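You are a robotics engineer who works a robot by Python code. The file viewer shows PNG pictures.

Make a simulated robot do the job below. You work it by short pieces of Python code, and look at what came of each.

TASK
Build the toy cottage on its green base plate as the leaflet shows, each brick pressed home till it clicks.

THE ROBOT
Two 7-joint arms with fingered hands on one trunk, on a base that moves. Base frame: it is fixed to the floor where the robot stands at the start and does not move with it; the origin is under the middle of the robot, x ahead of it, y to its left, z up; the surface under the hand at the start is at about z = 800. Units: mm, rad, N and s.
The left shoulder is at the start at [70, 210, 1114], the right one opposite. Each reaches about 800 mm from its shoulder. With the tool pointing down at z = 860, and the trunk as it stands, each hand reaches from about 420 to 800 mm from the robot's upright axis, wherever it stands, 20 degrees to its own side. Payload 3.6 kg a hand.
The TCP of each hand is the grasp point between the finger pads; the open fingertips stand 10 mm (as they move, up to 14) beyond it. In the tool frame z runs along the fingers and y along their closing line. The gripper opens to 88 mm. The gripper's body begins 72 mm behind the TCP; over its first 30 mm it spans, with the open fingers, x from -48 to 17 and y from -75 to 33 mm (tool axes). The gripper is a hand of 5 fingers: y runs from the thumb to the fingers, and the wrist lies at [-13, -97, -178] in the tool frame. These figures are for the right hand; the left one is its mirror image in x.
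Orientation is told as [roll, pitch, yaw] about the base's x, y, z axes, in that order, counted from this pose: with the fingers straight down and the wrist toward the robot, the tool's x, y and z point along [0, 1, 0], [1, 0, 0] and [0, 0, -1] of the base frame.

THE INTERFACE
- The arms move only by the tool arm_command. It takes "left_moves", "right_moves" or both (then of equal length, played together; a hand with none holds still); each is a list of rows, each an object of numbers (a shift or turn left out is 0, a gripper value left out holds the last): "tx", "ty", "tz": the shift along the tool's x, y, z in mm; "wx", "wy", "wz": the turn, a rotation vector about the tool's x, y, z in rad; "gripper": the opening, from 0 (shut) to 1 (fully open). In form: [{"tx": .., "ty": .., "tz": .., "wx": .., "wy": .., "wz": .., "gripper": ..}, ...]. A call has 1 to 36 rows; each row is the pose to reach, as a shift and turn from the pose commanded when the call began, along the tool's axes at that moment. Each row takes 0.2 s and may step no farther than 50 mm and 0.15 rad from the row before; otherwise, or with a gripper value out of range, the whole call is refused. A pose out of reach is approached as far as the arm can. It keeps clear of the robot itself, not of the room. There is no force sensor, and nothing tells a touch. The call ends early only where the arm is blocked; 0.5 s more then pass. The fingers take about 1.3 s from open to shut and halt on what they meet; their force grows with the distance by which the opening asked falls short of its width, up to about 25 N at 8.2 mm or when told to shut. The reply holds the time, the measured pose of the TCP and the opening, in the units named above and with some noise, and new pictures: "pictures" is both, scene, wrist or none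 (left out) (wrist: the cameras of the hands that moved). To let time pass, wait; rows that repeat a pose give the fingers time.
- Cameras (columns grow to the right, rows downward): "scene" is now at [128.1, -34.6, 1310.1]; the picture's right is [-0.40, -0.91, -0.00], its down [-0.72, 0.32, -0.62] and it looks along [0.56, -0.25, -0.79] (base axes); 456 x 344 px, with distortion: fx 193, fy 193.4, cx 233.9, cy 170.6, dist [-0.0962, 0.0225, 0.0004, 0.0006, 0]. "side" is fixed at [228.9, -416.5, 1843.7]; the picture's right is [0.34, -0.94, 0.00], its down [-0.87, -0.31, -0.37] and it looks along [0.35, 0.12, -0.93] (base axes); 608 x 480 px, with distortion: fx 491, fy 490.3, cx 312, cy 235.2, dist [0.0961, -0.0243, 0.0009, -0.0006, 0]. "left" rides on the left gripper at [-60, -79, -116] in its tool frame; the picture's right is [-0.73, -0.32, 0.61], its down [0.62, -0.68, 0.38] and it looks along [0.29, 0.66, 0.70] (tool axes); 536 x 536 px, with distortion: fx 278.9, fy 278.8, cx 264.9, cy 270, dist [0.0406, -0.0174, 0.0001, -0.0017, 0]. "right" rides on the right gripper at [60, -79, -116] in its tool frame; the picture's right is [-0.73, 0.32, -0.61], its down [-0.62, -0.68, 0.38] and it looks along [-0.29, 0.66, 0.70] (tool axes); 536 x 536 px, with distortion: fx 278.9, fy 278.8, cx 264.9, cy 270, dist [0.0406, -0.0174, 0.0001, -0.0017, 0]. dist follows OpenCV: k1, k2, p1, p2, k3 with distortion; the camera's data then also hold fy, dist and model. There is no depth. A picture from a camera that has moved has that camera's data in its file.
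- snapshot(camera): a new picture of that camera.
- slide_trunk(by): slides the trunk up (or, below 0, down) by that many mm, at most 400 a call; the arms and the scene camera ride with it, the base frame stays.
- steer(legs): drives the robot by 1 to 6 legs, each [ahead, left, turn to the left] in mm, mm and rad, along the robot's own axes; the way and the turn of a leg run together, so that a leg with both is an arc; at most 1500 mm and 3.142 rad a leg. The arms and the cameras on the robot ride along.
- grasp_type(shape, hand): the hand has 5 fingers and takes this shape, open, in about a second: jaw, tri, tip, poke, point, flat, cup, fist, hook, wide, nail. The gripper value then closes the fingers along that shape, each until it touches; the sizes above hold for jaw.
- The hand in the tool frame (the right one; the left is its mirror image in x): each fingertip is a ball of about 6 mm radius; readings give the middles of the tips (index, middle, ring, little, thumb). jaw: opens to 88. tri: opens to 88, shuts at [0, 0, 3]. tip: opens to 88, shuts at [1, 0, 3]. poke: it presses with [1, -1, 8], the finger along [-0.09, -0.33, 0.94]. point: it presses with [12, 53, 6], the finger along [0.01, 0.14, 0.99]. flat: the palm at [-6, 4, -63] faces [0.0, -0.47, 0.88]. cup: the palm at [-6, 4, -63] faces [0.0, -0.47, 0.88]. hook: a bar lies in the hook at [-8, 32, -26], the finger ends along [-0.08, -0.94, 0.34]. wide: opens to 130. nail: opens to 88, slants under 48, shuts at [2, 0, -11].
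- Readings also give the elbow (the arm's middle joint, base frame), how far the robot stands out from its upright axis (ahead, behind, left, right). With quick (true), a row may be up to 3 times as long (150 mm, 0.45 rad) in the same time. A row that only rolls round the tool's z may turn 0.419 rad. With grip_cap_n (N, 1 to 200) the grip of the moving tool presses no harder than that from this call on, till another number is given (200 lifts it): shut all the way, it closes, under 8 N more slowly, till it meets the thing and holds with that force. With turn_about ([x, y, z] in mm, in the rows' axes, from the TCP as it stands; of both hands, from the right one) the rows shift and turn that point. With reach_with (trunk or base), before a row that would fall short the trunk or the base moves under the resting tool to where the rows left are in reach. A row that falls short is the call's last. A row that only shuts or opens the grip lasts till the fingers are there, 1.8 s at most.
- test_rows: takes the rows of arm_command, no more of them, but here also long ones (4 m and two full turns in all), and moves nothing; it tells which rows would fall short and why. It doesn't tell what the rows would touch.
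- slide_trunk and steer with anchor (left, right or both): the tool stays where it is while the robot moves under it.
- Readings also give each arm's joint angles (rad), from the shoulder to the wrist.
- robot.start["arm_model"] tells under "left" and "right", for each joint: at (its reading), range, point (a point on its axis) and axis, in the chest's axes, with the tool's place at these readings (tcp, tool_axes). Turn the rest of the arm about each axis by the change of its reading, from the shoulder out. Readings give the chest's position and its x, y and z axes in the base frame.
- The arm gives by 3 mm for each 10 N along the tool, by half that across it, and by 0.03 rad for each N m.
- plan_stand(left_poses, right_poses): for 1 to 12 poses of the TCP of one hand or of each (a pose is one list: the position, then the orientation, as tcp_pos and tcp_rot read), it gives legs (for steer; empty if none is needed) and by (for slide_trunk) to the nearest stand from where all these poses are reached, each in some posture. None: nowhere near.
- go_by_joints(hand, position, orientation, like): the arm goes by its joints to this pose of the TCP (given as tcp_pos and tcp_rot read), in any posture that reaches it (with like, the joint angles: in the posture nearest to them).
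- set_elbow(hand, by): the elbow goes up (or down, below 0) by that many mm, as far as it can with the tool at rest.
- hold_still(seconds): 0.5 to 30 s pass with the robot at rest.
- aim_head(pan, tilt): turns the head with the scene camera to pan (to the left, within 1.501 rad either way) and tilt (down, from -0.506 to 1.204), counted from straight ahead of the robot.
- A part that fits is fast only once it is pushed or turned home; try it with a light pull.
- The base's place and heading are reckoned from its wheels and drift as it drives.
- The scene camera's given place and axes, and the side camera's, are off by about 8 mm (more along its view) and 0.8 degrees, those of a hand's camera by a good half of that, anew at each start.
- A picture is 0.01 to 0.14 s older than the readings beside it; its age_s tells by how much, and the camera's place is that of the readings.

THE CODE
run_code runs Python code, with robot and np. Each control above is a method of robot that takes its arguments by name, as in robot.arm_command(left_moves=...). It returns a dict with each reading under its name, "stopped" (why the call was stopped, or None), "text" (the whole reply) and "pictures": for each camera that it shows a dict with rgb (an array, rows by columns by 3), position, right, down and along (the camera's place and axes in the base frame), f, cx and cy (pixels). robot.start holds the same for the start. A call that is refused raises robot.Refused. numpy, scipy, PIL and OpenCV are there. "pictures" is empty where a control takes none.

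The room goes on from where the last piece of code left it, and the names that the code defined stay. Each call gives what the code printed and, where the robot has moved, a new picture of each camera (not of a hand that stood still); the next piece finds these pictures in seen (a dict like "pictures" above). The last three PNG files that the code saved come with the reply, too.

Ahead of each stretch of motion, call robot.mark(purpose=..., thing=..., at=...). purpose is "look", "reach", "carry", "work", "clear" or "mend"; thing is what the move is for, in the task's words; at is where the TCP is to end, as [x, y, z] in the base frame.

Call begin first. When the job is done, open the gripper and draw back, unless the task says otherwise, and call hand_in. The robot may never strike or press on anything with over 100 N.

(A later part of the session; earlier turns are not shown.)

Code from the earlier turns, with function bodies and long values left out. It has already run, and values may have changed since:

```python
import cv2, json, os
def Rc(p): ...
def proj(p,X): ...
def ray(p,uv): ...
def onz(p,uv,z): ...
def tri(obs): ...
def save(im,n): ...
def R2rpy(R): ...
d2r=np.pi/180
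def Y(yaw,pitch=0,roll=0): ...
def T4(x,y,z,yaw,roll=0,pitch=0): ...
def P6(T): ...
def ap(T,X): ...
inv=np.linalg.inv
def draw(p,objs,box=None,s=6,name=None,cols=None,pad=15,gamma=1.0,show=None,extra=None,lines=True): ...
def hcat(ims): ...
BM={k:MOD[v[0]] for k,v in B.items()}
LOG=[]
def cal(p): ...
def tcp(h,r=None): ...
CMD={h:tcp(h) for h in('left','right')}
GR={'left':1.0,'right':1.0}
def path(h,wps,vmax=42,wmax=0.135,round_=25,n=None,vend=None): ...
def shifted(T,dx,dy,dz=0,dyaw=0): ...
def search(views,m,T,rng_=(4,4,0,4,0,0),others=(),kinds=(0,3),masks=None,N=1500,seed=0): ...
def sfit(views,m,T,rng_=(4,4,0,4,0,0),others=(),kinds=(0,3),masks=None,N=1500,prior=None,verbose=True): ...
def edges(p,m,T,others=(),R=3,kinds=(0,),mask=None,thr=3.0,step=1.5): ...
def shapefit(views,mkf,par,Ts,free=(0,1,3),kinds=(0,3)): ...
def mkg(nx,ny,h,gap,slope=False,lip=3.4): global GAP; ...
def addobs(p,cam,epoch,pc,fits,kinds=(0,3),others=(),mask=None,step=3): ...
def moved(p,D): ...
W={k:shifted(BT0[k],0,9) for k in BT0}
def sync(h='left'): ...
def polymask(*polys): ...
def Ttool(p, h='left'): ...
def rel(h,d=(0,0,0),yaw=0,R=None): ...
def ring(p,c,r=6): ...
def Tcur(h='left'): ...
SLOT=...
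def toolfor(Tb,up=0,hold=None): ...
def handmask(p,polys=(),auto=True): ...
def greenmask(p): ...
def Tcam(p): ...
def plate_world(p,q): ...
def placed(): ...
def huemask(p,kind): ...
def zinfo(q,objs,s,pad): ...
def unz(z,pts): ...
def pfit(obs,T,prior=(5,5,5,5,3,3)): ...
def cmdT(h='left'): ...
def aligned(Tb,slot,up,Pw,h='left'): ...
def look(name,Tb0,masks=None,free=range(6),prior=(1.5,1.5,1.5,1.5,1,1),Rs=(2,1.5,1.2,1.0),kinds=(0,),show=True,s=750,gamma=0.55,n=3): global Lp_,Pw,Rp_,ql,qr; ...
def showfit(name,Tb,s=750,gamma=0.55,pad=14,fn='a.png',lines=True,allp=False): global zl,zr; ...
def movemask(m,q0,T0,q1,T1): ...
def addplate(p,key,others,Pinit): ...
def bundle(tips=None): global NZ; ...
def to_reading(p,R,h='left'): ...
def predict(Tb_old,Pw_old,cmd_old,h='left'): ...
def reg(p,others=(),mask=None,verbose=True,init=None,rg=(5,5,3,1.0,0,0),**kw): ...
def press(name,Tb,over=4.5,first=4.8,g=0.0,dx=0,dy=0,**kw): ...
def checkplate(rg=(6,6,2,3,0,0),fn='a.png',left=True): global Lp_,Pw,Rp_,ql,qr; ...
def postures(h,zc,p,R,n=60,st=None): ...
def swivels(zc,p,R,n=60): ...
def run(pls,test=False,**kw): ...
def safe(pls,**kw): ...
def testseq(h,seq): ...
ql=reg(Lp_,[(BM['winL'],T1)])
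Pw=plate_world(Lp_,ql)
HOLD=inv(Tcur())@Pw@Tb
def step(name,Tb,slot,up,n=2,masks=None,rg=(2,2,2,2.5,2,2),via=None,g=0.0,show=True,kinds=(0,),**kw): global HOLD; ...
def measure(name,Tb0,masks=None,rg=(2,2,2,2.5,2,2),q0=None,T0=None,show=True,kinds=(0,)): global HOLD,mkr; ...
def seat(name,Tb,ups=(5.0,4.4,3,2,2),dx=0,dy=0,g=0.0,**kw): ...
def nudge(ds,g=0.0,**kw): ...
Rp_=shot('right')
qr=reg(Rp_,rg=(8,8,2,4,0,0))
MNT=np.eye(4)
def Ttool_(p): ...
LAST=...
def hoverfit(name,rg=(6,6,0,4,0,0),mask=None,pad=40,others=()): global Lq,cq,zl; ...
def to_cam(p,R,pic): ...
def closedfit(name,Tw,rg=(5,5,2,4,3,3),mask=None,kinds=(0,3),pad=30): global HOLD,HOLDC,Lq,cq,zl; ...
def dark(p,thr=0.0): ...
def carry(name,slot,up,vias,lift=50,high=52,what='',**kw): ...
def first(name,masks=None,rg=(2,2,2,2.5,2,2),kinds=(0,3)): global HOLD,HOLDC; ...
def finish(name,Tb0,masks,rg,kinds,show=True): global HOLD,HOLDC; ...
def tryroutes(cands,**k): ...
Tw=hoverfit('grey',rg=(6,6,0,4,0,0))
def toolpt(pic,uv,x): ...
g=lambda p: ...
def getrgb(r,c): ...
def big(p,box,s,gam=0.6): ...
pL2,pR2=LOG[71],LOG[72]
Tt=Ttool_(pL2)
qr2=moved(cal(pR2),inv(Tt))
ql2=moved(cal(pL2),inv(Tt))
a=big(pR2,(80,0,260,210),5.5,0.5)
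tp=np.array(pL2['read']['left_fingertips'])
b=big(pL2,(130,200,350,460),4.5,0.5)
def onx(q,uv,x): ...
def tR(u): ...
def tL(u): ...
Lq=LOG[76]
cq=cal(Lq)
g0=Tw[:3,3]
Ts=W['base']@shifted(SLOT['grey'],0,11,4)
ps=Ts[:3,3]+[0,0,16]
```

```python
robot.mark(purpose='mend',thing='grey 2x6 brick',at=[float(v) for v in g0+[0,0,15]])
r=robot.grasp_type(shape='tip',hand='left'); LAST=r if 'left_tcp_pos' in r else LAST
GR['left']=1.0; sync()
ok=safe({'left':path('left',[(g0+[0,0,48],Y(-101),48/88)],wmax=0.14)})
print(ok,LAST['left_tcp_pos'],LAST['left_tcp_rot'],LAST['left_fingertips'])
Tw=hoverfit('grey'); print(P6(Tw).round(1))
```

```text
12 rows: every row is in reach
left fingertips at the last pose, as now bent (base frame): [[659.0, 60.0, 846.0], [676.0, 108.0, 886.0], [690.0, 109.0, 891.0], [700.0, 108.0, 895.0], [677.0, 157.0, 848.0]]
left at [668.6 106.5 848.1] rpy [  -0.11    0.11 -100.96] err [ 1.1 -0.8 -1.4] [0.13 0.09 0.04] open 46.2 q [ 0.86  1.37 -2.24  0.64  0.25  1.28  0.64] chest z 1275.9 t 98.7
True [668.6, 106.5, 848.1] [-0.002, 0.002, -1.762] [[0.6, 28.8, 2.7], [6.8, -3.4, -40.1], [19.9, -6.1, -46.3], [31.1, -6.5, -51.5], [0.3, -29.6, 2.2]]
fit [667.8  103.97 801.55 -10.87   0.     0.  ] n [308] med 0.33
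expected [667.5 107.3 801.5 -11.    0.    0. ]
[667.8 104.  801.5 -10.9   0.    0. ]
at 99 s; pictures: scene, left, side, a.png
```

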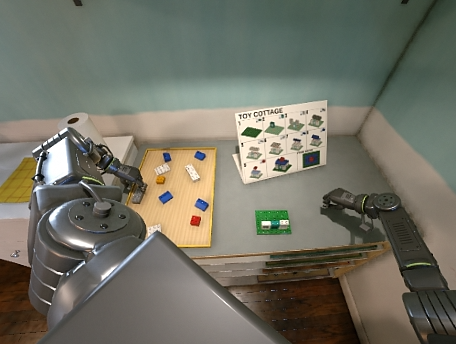

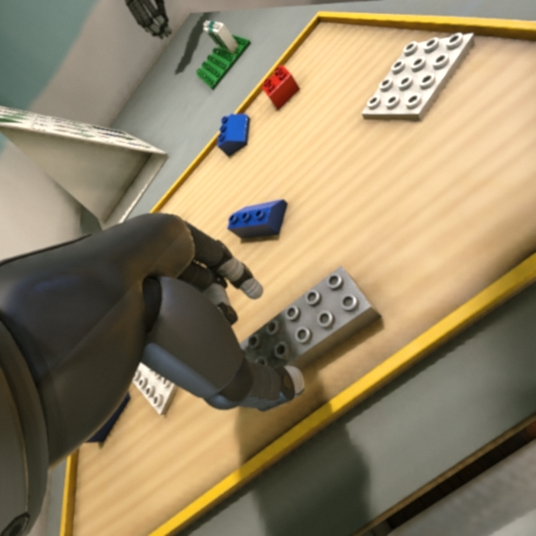

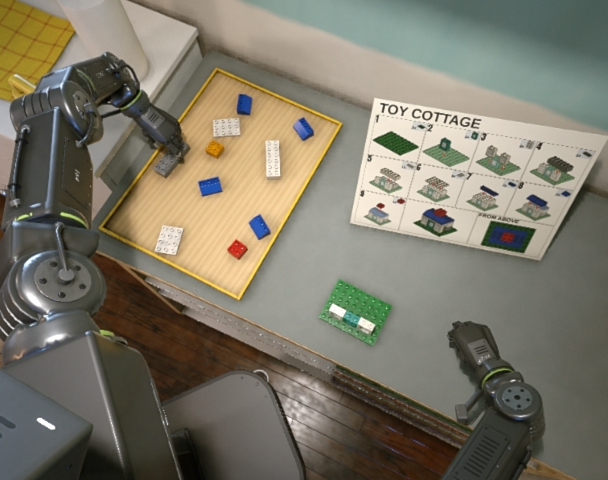

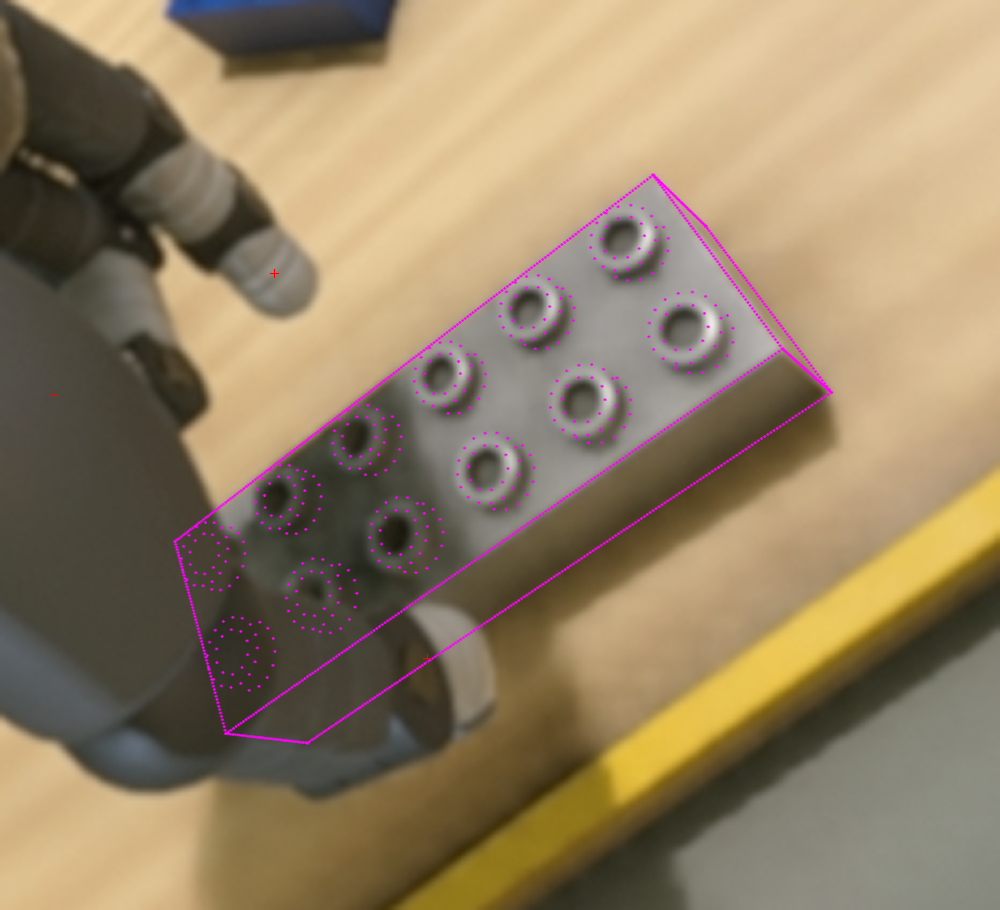

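```python
Tw2=sfit([cq],BM['grey'],Tw,(2,2,3,1,0,0),N=2000); print(P6(Tw2).round(1), P6(Ttool_(Lq)).round(1))
pg=ap(Tw2,[0,0,16.5]); p1,R1=to_cam(pg,Y(P6(Tw2)[3]-90),Lq); print(p1.round(1))
robot.mark(purpose='reach',thing='grey 2x6 brick',at=[float(v) for v in pg])
pl=path('left',[(p1,R1,46/88)],n=3)+[(p1,R1,0.0)]
ok=safe({'left':pl},grip_cap_n=12)
print(LAST['left_fingertips'])
Tg=closedfit('grey',Tw2,rg=(3,3,2,3,2,2))
```

```text
fit [667.77 104.82 802.95 -10.69   0.     0.  ] n [305] med 0.24
[667.8 104.8 803.  -10.7   0.    0. ] [ 668.4  107.6  847.8  -10.8 -179.8    0.1]
[666.8 104.5 821.2]
4 rows: every row is in reach
left fingertips at the last pose, as now bent (base frame): [[662.0, 77.0, 817.0], [676.0, 106.0, 860.0], [689.0, 107.0, 866.0], [699.0, 106.0, 872.0], [673.0, 134.0, 818.0]]
left at [667.7 105.2 819.7] rpy [   0.23    0.   -100.78] err [ 0.9  0.7 -1.5] [ 0.16 -0.15  0.07] open 28.5 q [ 0.64  1.23 -2.2   0.44  0.42  1.35  0.61] chest z 1275.9 t 101.1
[[-0.5, 17.4, 2.8], [7.8, -3.3, -41.8], [21.3, -6.5, -49.3], [29.3, -7.2, -54.8], [0.0, -20.9, 1.7]]
fit [667.49 105.48 803.22 -11.95   0.09   0.28] n [278] med 0.22
tips in brick frame [[-1.0, -17.9, 12.6], [6.4, 3.0, 57.3], [19.8, 6.5, 64.9], [27.7, 7.4, 70.5], [-1.4, 20.4, 13.7]]
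at 101 s; pictures: scene, left, side, a.png
```

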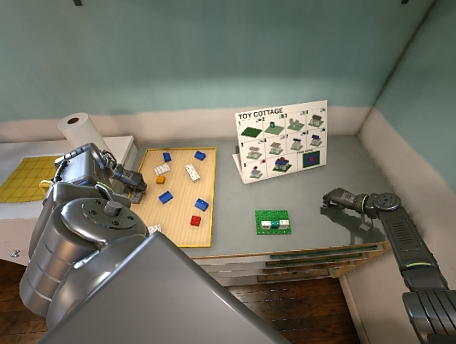

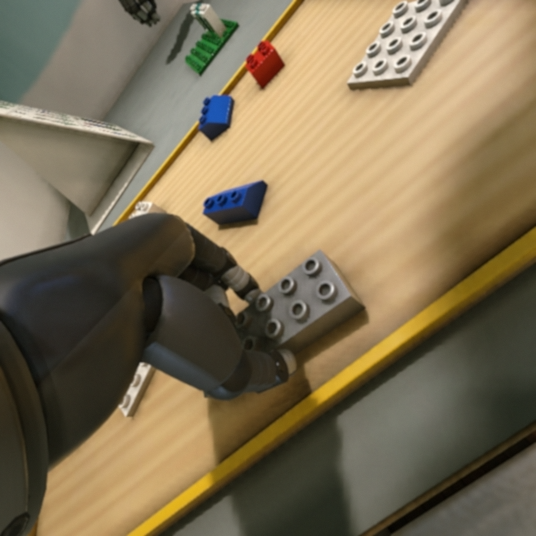

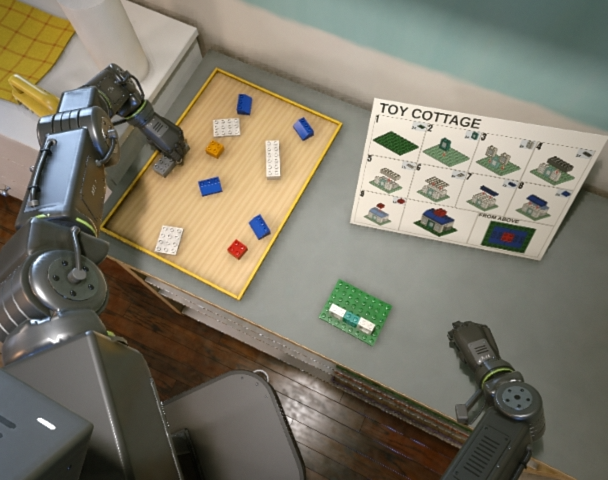

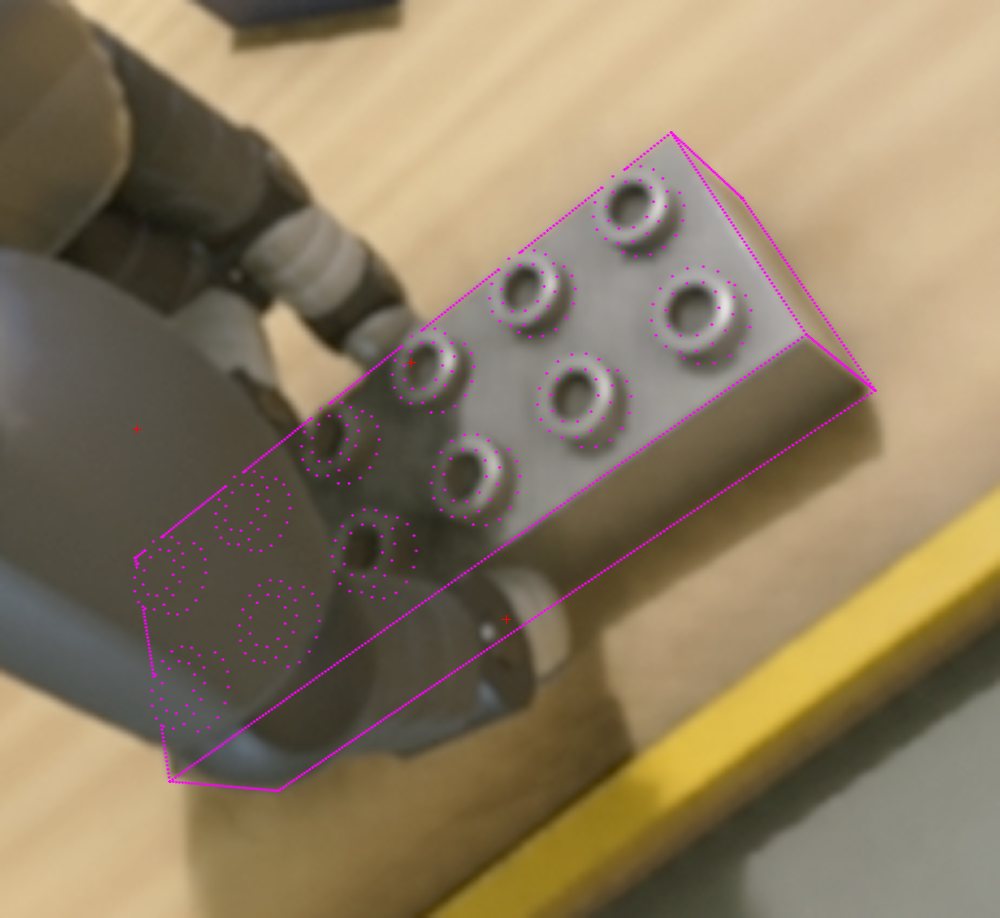

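```python
Ts=W['base']@shifted(SLOT['grey'],0,12,4)@T4(0,0,0,180)
pt_,Rt=toolfor(Ts,0); print(pt_.round(1),(R2rpy(Rt)/d2r).round(1))
robot.mark(purpose='carry',thing='grey 2x6 brick',at=[float(v) for v in pt_])
p0,R0=CMD['left']
ok=safe({'left':path('left',[(p0+[0,0,35],R0)],n=3)})
H0=HOLD.copy()
Tg=closedfit('grey',Tcur()@HOLD,rg=(3,3,3,3,5,6))
print(P6(inv(H0)@HOLD).round(2))
```

```text
[ 501.6 -424.2  822.1] [ 0.5 -0.1 -6.3]
3 rows: every row is in reach
left fingertips at the last pose, as now bent (base frame): [[663.0, 87.0, 852.0], [675.0, 107.0, 898.0], [689.0, 107.0, 904.0], [698.0, 106.0, 909.0], [671.0, 126.0, 853.0]]
left at [667.5 105.5 853.4] rpy [   0.29    0.06 -100.78] err [ 0.7  1.  -2.8] [   0.26   -0.21 -100.78] open 27.8 q [ 0.78  1.42 -2.05  0.71  0.12  1.24  0.68] chest z 1278.2 t 102.4
fit [ 667.43  103.4   840.57 -110.26    1.17   -5.52] n [209] med 0.37
tips in brick frame [[16.8, 2.5, 9.2], [1.3, 7.9, 62.4], [-2.9, 21.0, 68.3], [-4.7, 31.0, 72.1], [-19.5, -2.9, 13.6]]
[ -1.05  -1.94   1.76 -98.16   1.4   -5.57]
at 102 s; pictures: scene, left, side, a.png
```

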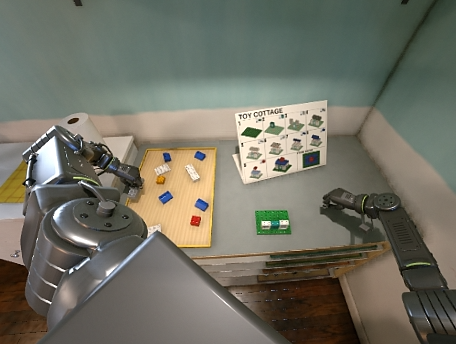

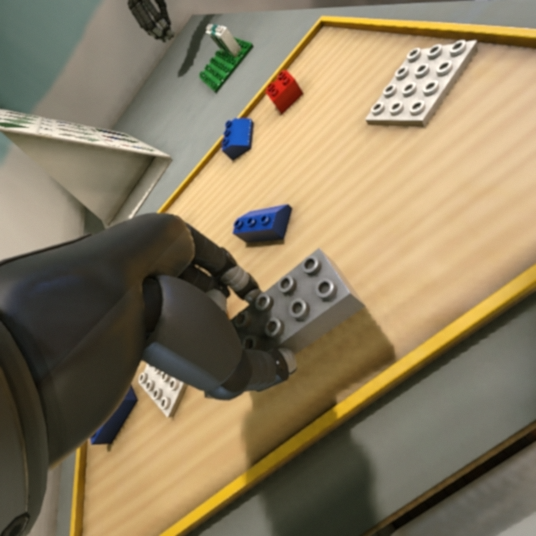

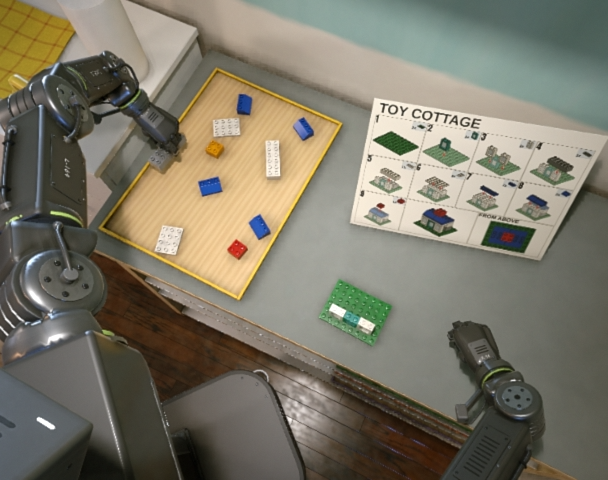

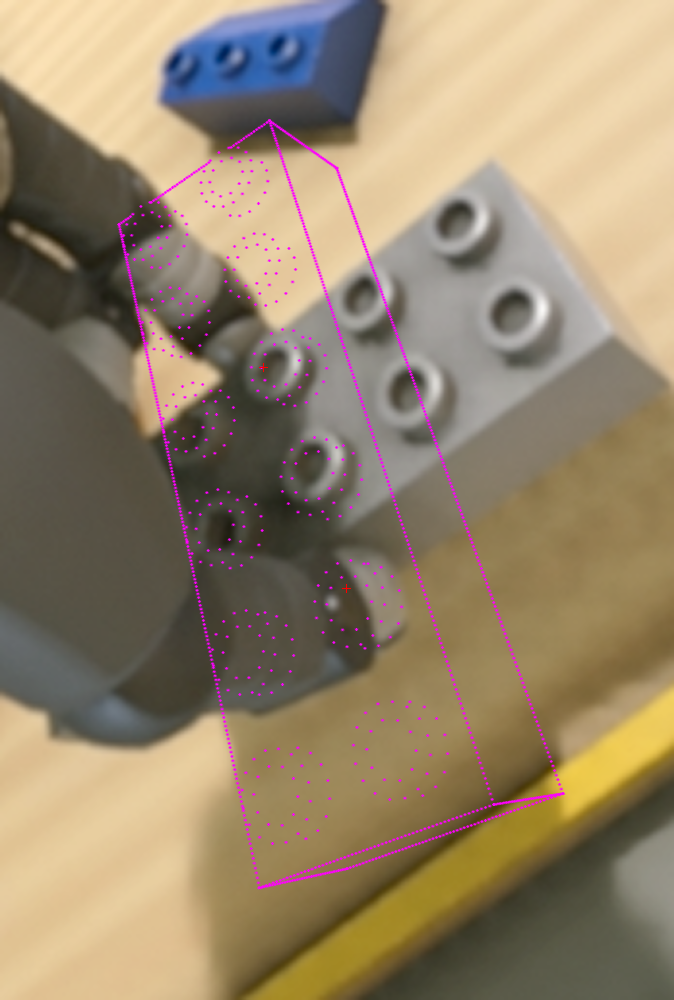

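```python
R0=np.array([[0,1,0],[1,0,0],[0,0,-1]],float).T
print((R2rpy(CMD['left'][1])/d2r).round(2), (R2rpy(tcp('left')[1])/d2r).round(2))
HOLD=H0.copy()
Tg=closedfit('grey',Tcur()@HOLD,rg=(3,3,3,3,3,4))
print(P6(inv(H0)@HOLD).round(2))
```

```text
[   0.11   -0.19 -100.85] [   0.29    0.06 -100.78]
fit [668.81 104.34 838.21 -11.29   0.05   0.4 ] n [272] med 0.18
tips in brick frame [[-1.4, -17.1, 13.2], [5.7, 2.5, 64.8], [19.2, 5.2, 70.6], [29.3, 5.8, 74.5], [-1.2, 19.8, 13.9]]
[ 0.11 -0.74 -0.59  0.83 -0.04  0.18]
at 102 s; pictures: a.png
```

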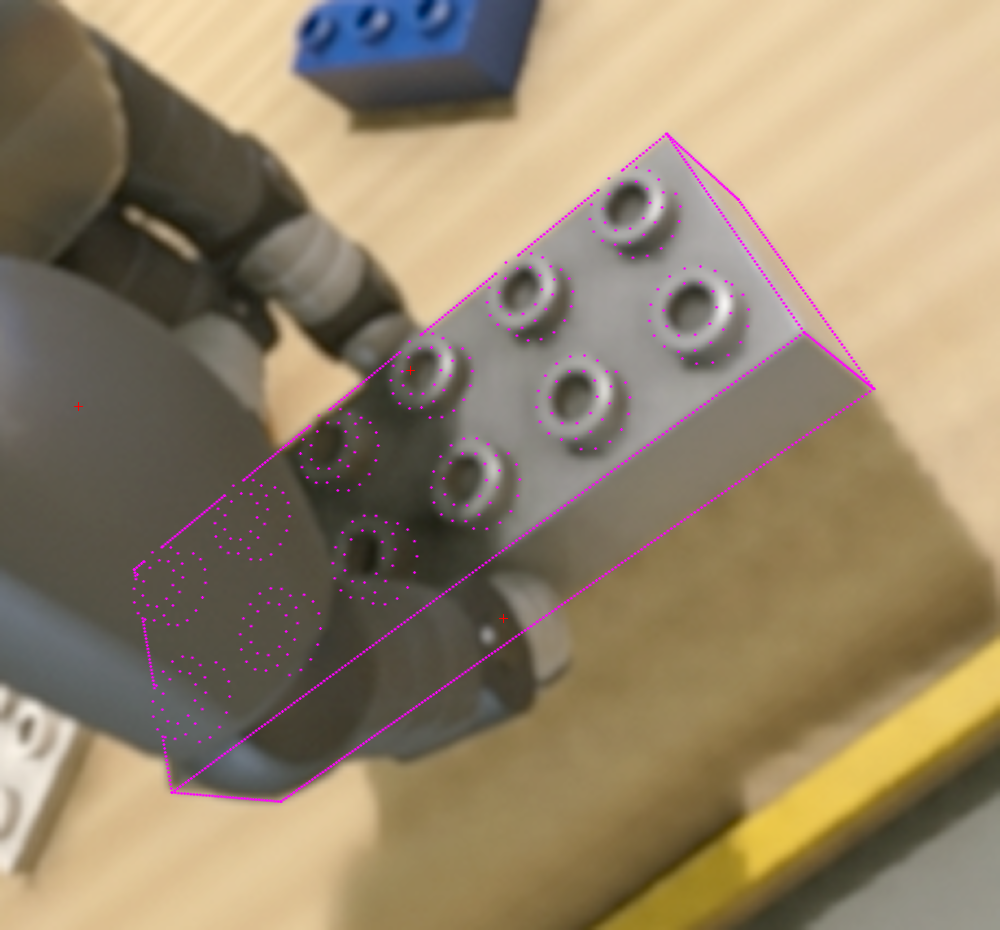

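```python
SLOT['greyB']=shifted(SLOT['grey'],0,12,4)@T4(0,0,0,180)
pt_,Rt=toolfor(W['base']@SLOT['greyB'],9); print(pt_.round(1),(R2rpy(Rt)/d2r).round(1))
pa,Ra=CMD['left']
cands=[[(pa+[-15,-60,28],Y(-92)),(np.array([600,-150,890.]),Y(-55)),(pt_+[8,10,46],Rt),(pt_,Rt)],
       [(pa+[-15,-60,28],Y(-92)),(np.array([610,-150,890.]),Y(-45)),(pt_+[8,10,46],Rt),(pt_,Rt)]]
tryroutes(cands,vmax=46,wmax=0.14)
```

```text
[ 500.8 -424.3  831.7] [ 0.7 -0.  -7.2]
0 15 every row is in reach
1 16 every row is in reach
at 102 s; pictures: scene, side
```

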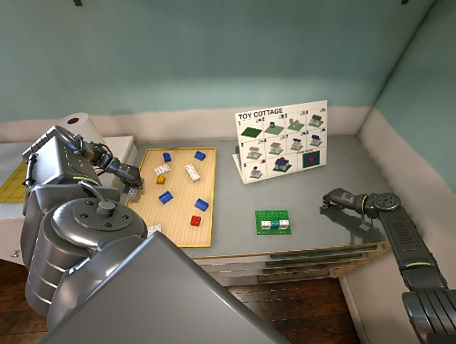

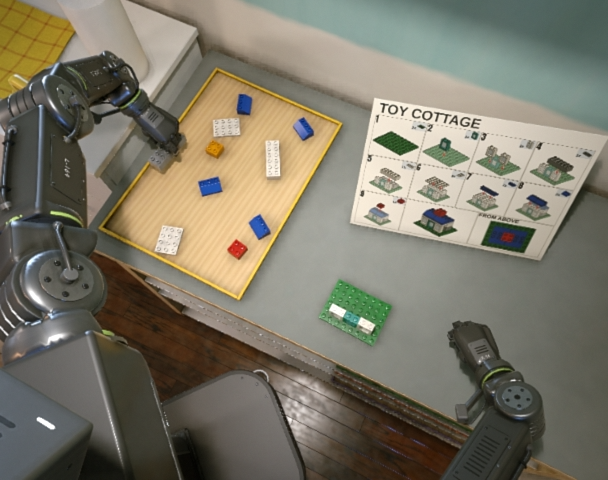

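```python
ok=safe({'left':path('left',cands[0],vmax=42,wmax=0.13)})
Tb=first('grey')
print(P6(Tb).round(2))
```

```text
16 rows: every row is in reach
left fingertips at the last pose, as now bent (base frame): [[521.0, -427.0, 825.0], [502.0, -418.0, 877.0], [500.0, -404.0, 883.0], [501.0, -394.0, 887.0], [483.0, -422.0, 826.0]]
left at [ 501.3 -425.7  828.3] rpy [ 0.92 -0.17 -6.88] err [ 0.5 -1.4 -3.4] [ 0.19 -0.18  0.29] open 27.9 q [ 1.32  0.44 -2.15  1.67  0.65 -1.35  2.33] chest z 1275.6 t 108.2
reg left [ 0.1   0.05 -0.06 -0.02  0.04 -0.01] n 863 med 0.3
reg right [-0.02  0.03  0.04 -0.01  0.   -0.01] n 1226 med 0.23
plate [ 472.99 -417.25  796.95  -97.43   -0.45    0.1 ] [ 472.46 -420.06  795.84  -97.6    -0.04   -0.06]
rigid [   3.07   30.24   15.67 -179.98   -0.64   -0.09]
fit [   4.19   30.07   15.43 -177.01   -0.21    0.69] n [240, 301] med 0.23
tips [[0.5, 17.7, 3.5], [7.4, -2.2, -48.7], [-1.4, -20.4, 2.2]] reg tilt [-0.45  0.1 ]
split 756
[   4.19   30.07   15.43 -177.01   -0.21    0.69]
at 108 s; pictures: scene, left, side, a.png
```

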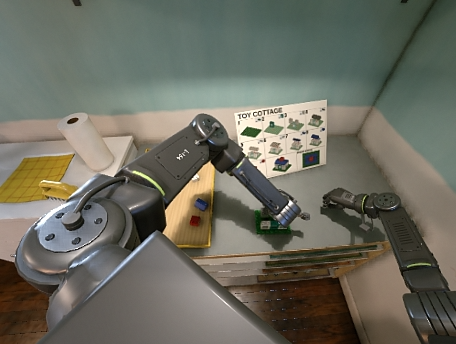

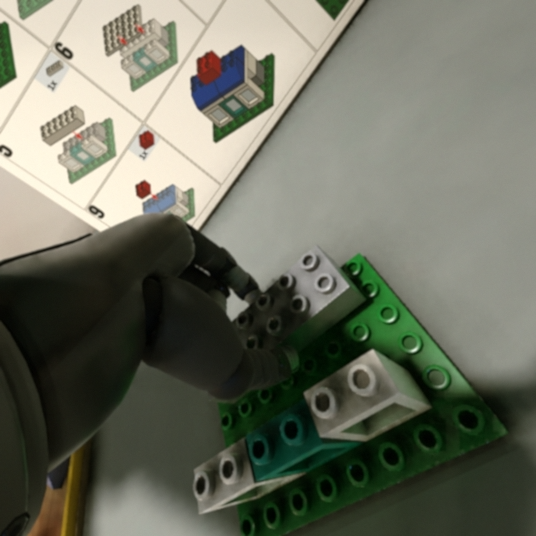

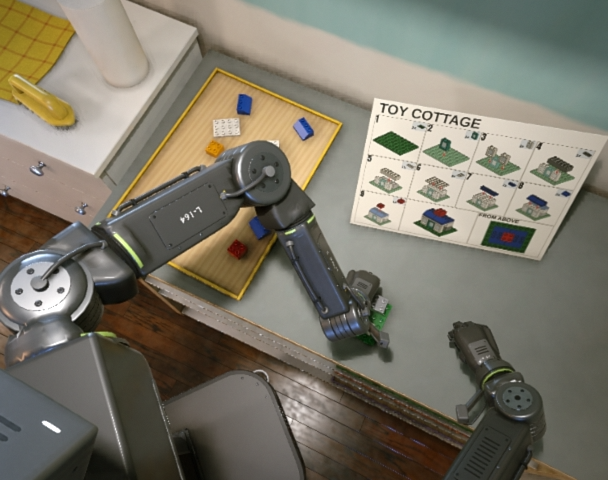

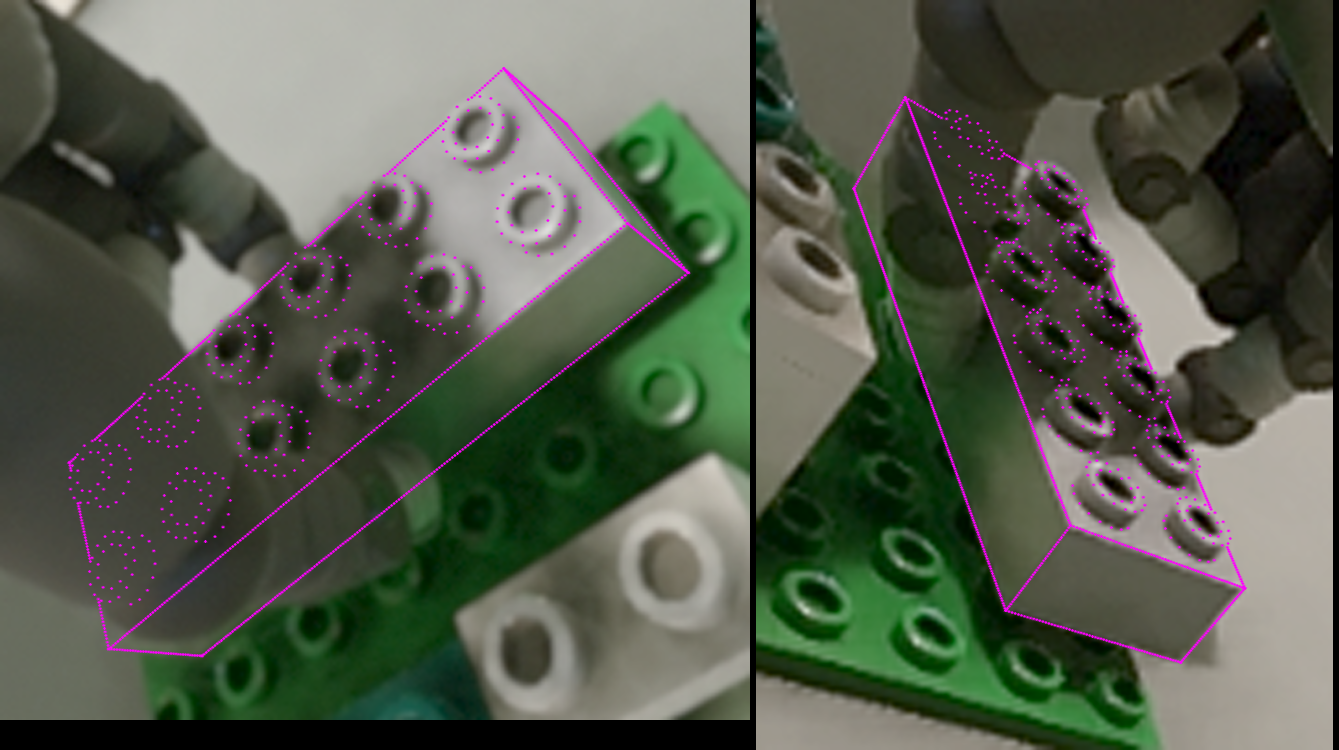

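```python
Tt=Tcam(ql)@inv(MNT); tips=ap(Tt,LAST['left_fingertips']); print(tips.round(1))
im=big(Rp_,(30,0,200,190),6,0.45)
xs=tips[4,0]
def pl_(P,c):
    u=proj(qr,np.array(P,float)); cv2.polylines(im,[((u-[30,0]+.5)*6).astype(np.int32)],False,c,1); return u
for y in (-16,-10,-5,0,5,10,15):
    u=pl_([[xs,y,z] for z in np.linspace(15,70,20)],(255,255,0) if y!=-16 else (255,0,0)); cv2.putText(im,str(y),tuple(((u[0]-[30,0]+.5)*6).astype(int)),0,0.5,(255,255,0),1)
for z in (20,30,40,50,60):
    u=pl_([[xs,y,z] for y in np.linspace(-16,15,20)],(0,255,255)); cv2.putText(im,str(z),tuple(((u[-1]-[30,0]+.5)*6).astype(int)),0,0.5,(0,255,255),1)
save(im,'a.png')
```

```text
[[  3.5  47.5  28.4]
 [ -2.5  27.   80.4]
 [-15.9  24.7  87.4]
 [-25.8  23.7  90.7]
 [  5.7   9.4  29.2]]
at 108 s; pictures: a.png
```

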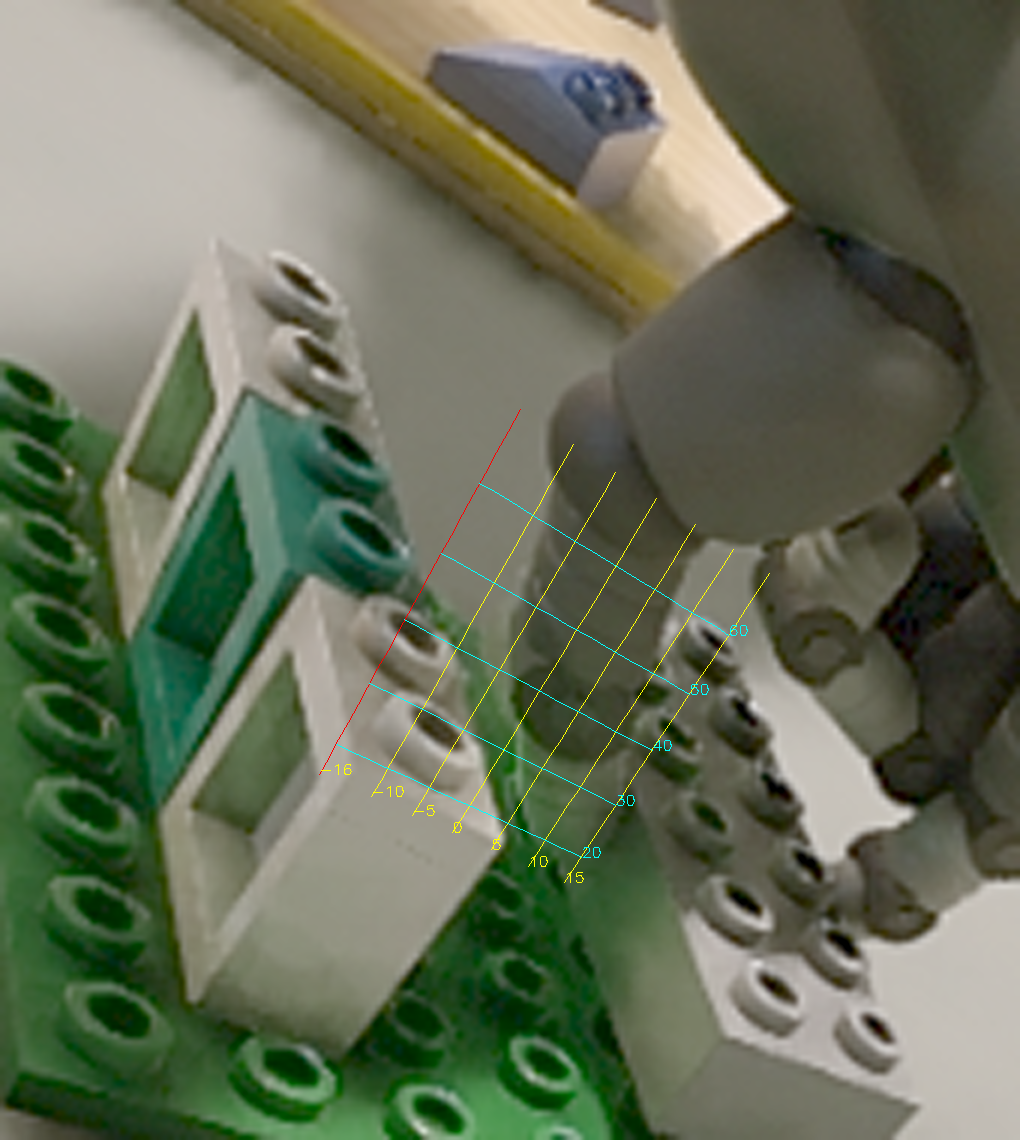

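```python
SLOT['greyB']=shifted(SLOT['grey'],0,9,4)@T4(0,0,0,180)
pa,Ra=aligned(Tb,SLOT['greyB'],2.0,Pw); pb,Rb=aligned(Tb,SLOT['greyB'],-0.3,Pw)
ok=safe({'left':[(pa,Ra,0.0),(pb,Rb,0.0),(pb,Rb,0.0),(pb,Rb,37/88)]})
Tb=measure('grey',SLOT['greyB'])
print(P6(Tb).round(2))
```

```text
4 rows: every row is in reach
left fingertips at the last pose, as now bent (base frame): [[516.0, -423.0, 820.0], [498.0, -414.0, 872.0], [498.0, -400.0, 879.0], [499.0, -390.0, 883.0], [478.0, -418.0, 821.0]]
left at [ 497.3 -420.1  823. ] rpy [ 1.55  0.4  -9.68] err [ 0.9 -0.5 -3.4] [0.22 0.14 0.48] open 37.0 q [ 1.32  0.44 -2.17  1.69  0.62 -1.32  2.31] chest z 1275.6 t 110.2
reg left [ 0.04  0.06 -0.05 -0.03  0.01 -0.01] n 814 med 0.42
reg right [-0.01  0.    0.   -0.   -0.   -0.  ] n 1186 med 0.22
plate [ 472.77 -416.74  798.83  -97.4    -0.43    0.19] [ 472.45 -420.18  795.89  -97.6    -0.     -0.03]
fit [ -1.79  25.49  10.56 179.16  -0.7    0.08] n [146, 183] med 0.18
by rigid hold [  -0.1   24.7    8.1 -179.7    0.4    0.1] tips [[-0.2, 24.1, 2.7], [6.8, -3.3, -42.1], [0.2, -24.6, 2.5]]
split 756
[ -1.79  25.49  10.56 179.16  -0.7    0.08]
at 110 s; pictures: scene, left, side, a.png
```

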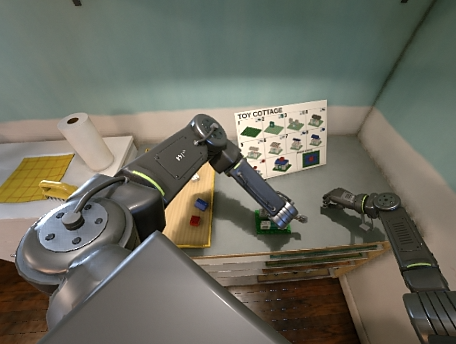

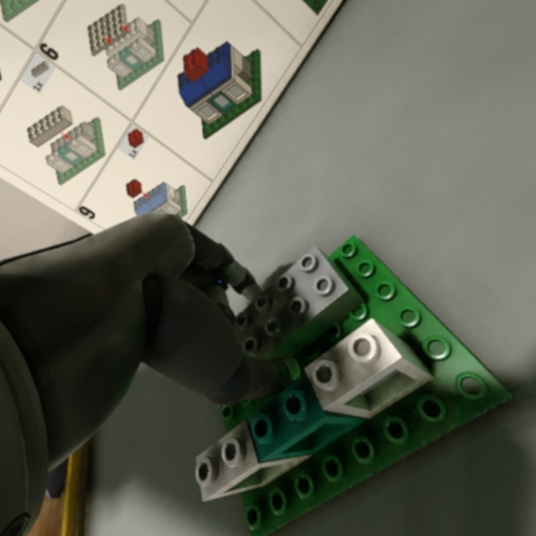

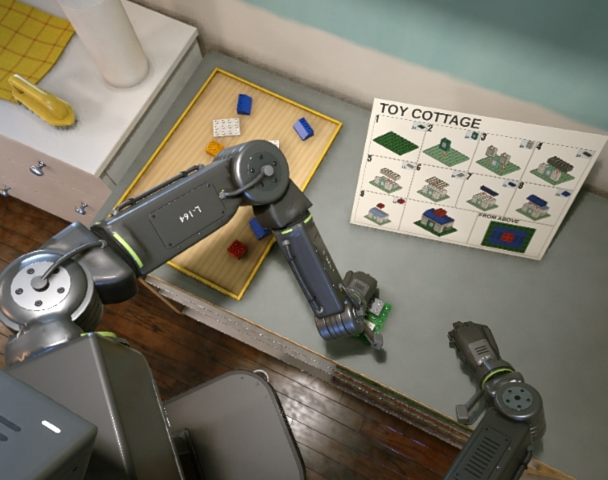

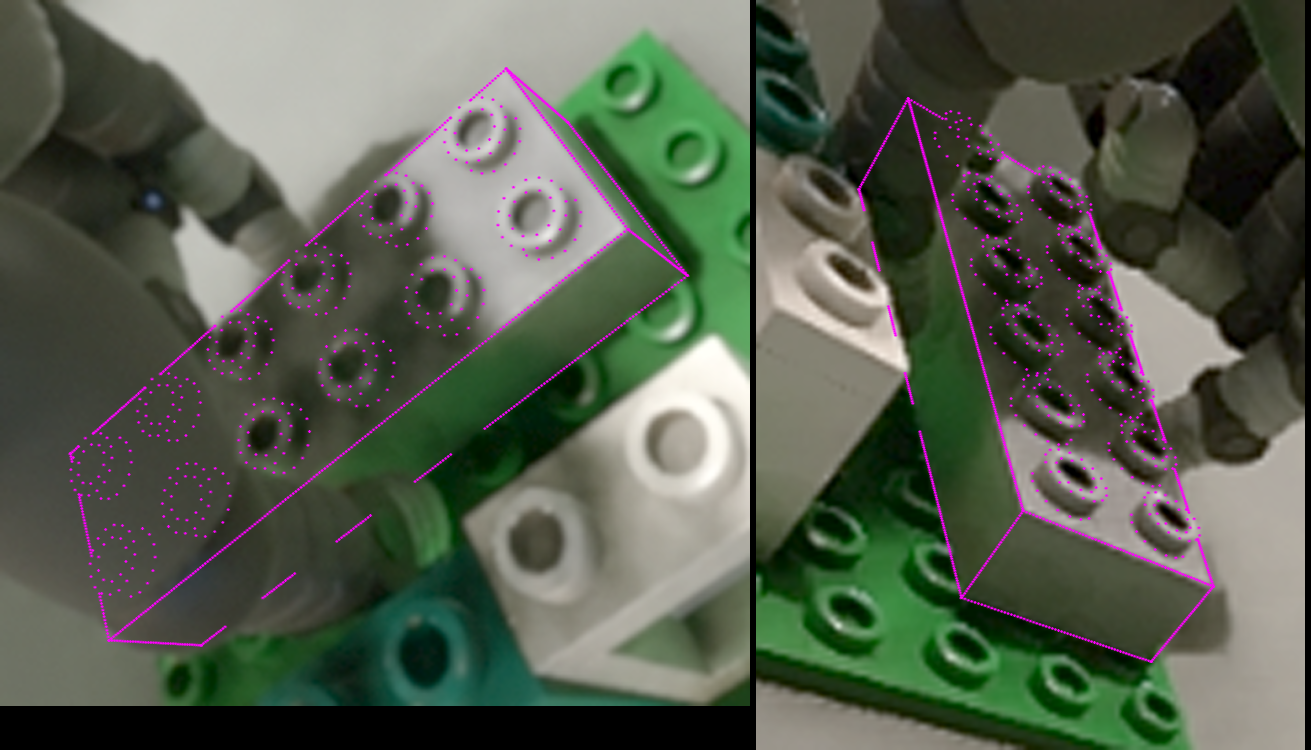

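```python
Tbw=W['base']@Tb; print(P6(Tbw).round(1)); psi=P6(Tbw)[3]+180; psi=(psi+180)%360-180; print(psi)
ph=ap(Tbw,[0,0,19.2+8.5+13]); pa,Ra=CMD['left']
c=[(pa+[1,0,34],Ra,40/88),(np.array([ph[0],ph[1],pa[2]+42]),Y(-25),46/88),(np.array([ph[0],ph[1],pa[2]+38]),Y(-80),52.3/88),(ph+[0,0,2],Y(psi),52.3/88)]
tryroutes([c],wmax=0.14)
pl=path('left',c,wmax=0.14,round_=15)
for p,R,g_ in pl: print(ap(inv(W['base']),p).round(1),(R2rpy(R)/d2r).round(0),round(g_*88))
```

```text
[ 498.1 -420.1  806.9   81.6   -0.7    0.1]
-98.43587224443019
0 14 every row is in reach
[-2.1 24.3 51.8] [  1.   0. -10.] 39
[-2.  24.8 66.9] [  1.   0. -15.] 42
[-1.9 24.9 70.9] [  0.   0. -23.] 45
[-1.9 25.  71.8] [  0.   0. -30.] 47
[-1.9 25.  71.2] [  0.   0. -38.] 47
[-1.9 25.  70.7] [  0.   0. -45.] 48
[-1.9 25.  70.1] [  0.   0. -52.] 49
[-1.9 25.  69.6] [  0.   0. -60.] 50
[-1.9 25.  69. ] [  0.   0. -67.] 51
[-1.9 25.  68.5] [  0.   0. -75.] 52
[-1.9 25.  66.3] [  0.   0. -82.] 52
[-1.9 25.  60.2] [  0.   0. -90.] 52
[-1.9 25.  55.4] [  0.   0. -96.] 52
[-1.9 25.  53.3] [  0.   0. -98.] 52
at 110 s; pictures: scene, side
```

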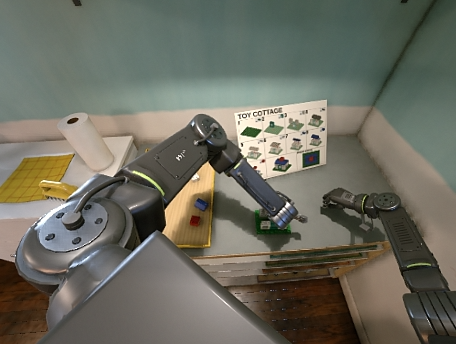

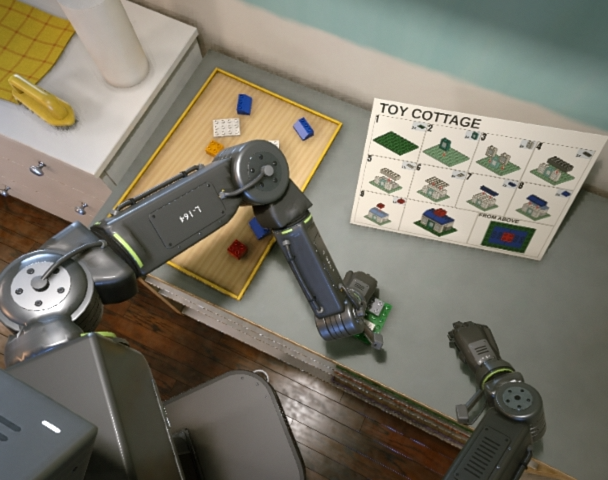

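```python
robot.mark(purpose='reach',thing='grey 2x6 brick',at=[float(v) for v in ph-[0,0,13]])
ok=safe({'left':pl})
Tb=measure('grey',Tb,rg=(1,1,0.5,1,0.5,0.5),kinds=(0,3))
Tt=Tcam(ql)@inv(MNT); tips=ap(inv(Tb)@Tt,LAST['left_fingertips']); print(P6(Tb).round(2)); print(tips.round(1))
tp=ap(Tt,LAST['left_fingertips'])
a=draw(ql,[(BM['grey'],Tb)]+placed(),s=800,show=[0],pad=35,gamma=0.6,extra=proj(ql,tp),lines=False); zl=draw.last
b=draw(qr,[(BM['grey'],Tb)]+placed(),s=800,show=[0],pad=35,gamma=0.6,extra=proj(qr,tp),lines=False); zr=draw.last
save(hcat([a,b]),'b.png')
```

```text
14 rows: every row is in reach
left fingertips at the last pose, as now bent (base frame): [[496.0, -444.0, 843.0], [507.0, -418.0, 888.0], [521.0, -418.0, 895.0], [531.0, -419.0, 900.0], [503.0, -395.0, 844.0]]
left at [ 499.4 -420.3  847.2] rpy [  0.06   0.   -98.09] err [ 1.8 -0.4 -2.4] [-0.01 -0.06  0.35] open 50.0 q [ 1.56  0.68 -2.43  1.69  0.51 -0.12  1.03] chest z 1274.3 t 113.6
reg left [-0.03 -0.01  0.01  0.   -0.01  0.  ] n 866 med 0.31
reg right [ 0.   -0.01 -0.01  0.    0.    0.  ] n 1266 med 0.23
plate [ 472.22 -420.87  797.21  -97.42    0.39   -0.11] [ 472.61 -419.88  795.77  -97.58    0.12    0.02]
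fit [ -1.87  25.36  10.52 179.28  -0.3   -0.05] n [336, 357] med 0.27
by rigid hold [-3.2 28.7 36.  90.8 -0.5  1.8] tips [[0.4, 31.1, 2.6], [6.8, -4.6, -40.3], [-0.2, -31.9, 1.9]]
split 578
[ -1.87  25.36  10.52 179.28  -0.3   -0.05]
[[-29.4  -2.2  37.1]
 [  6.3  -9.1  80. ]
 [  8.7 -23.5  86. ]
 [  8.5 -32.5  91.4]
 [ 33.6  -1.6  37.9]]
at 114 s; pictures: scene, left, side, a.png, b.png
```

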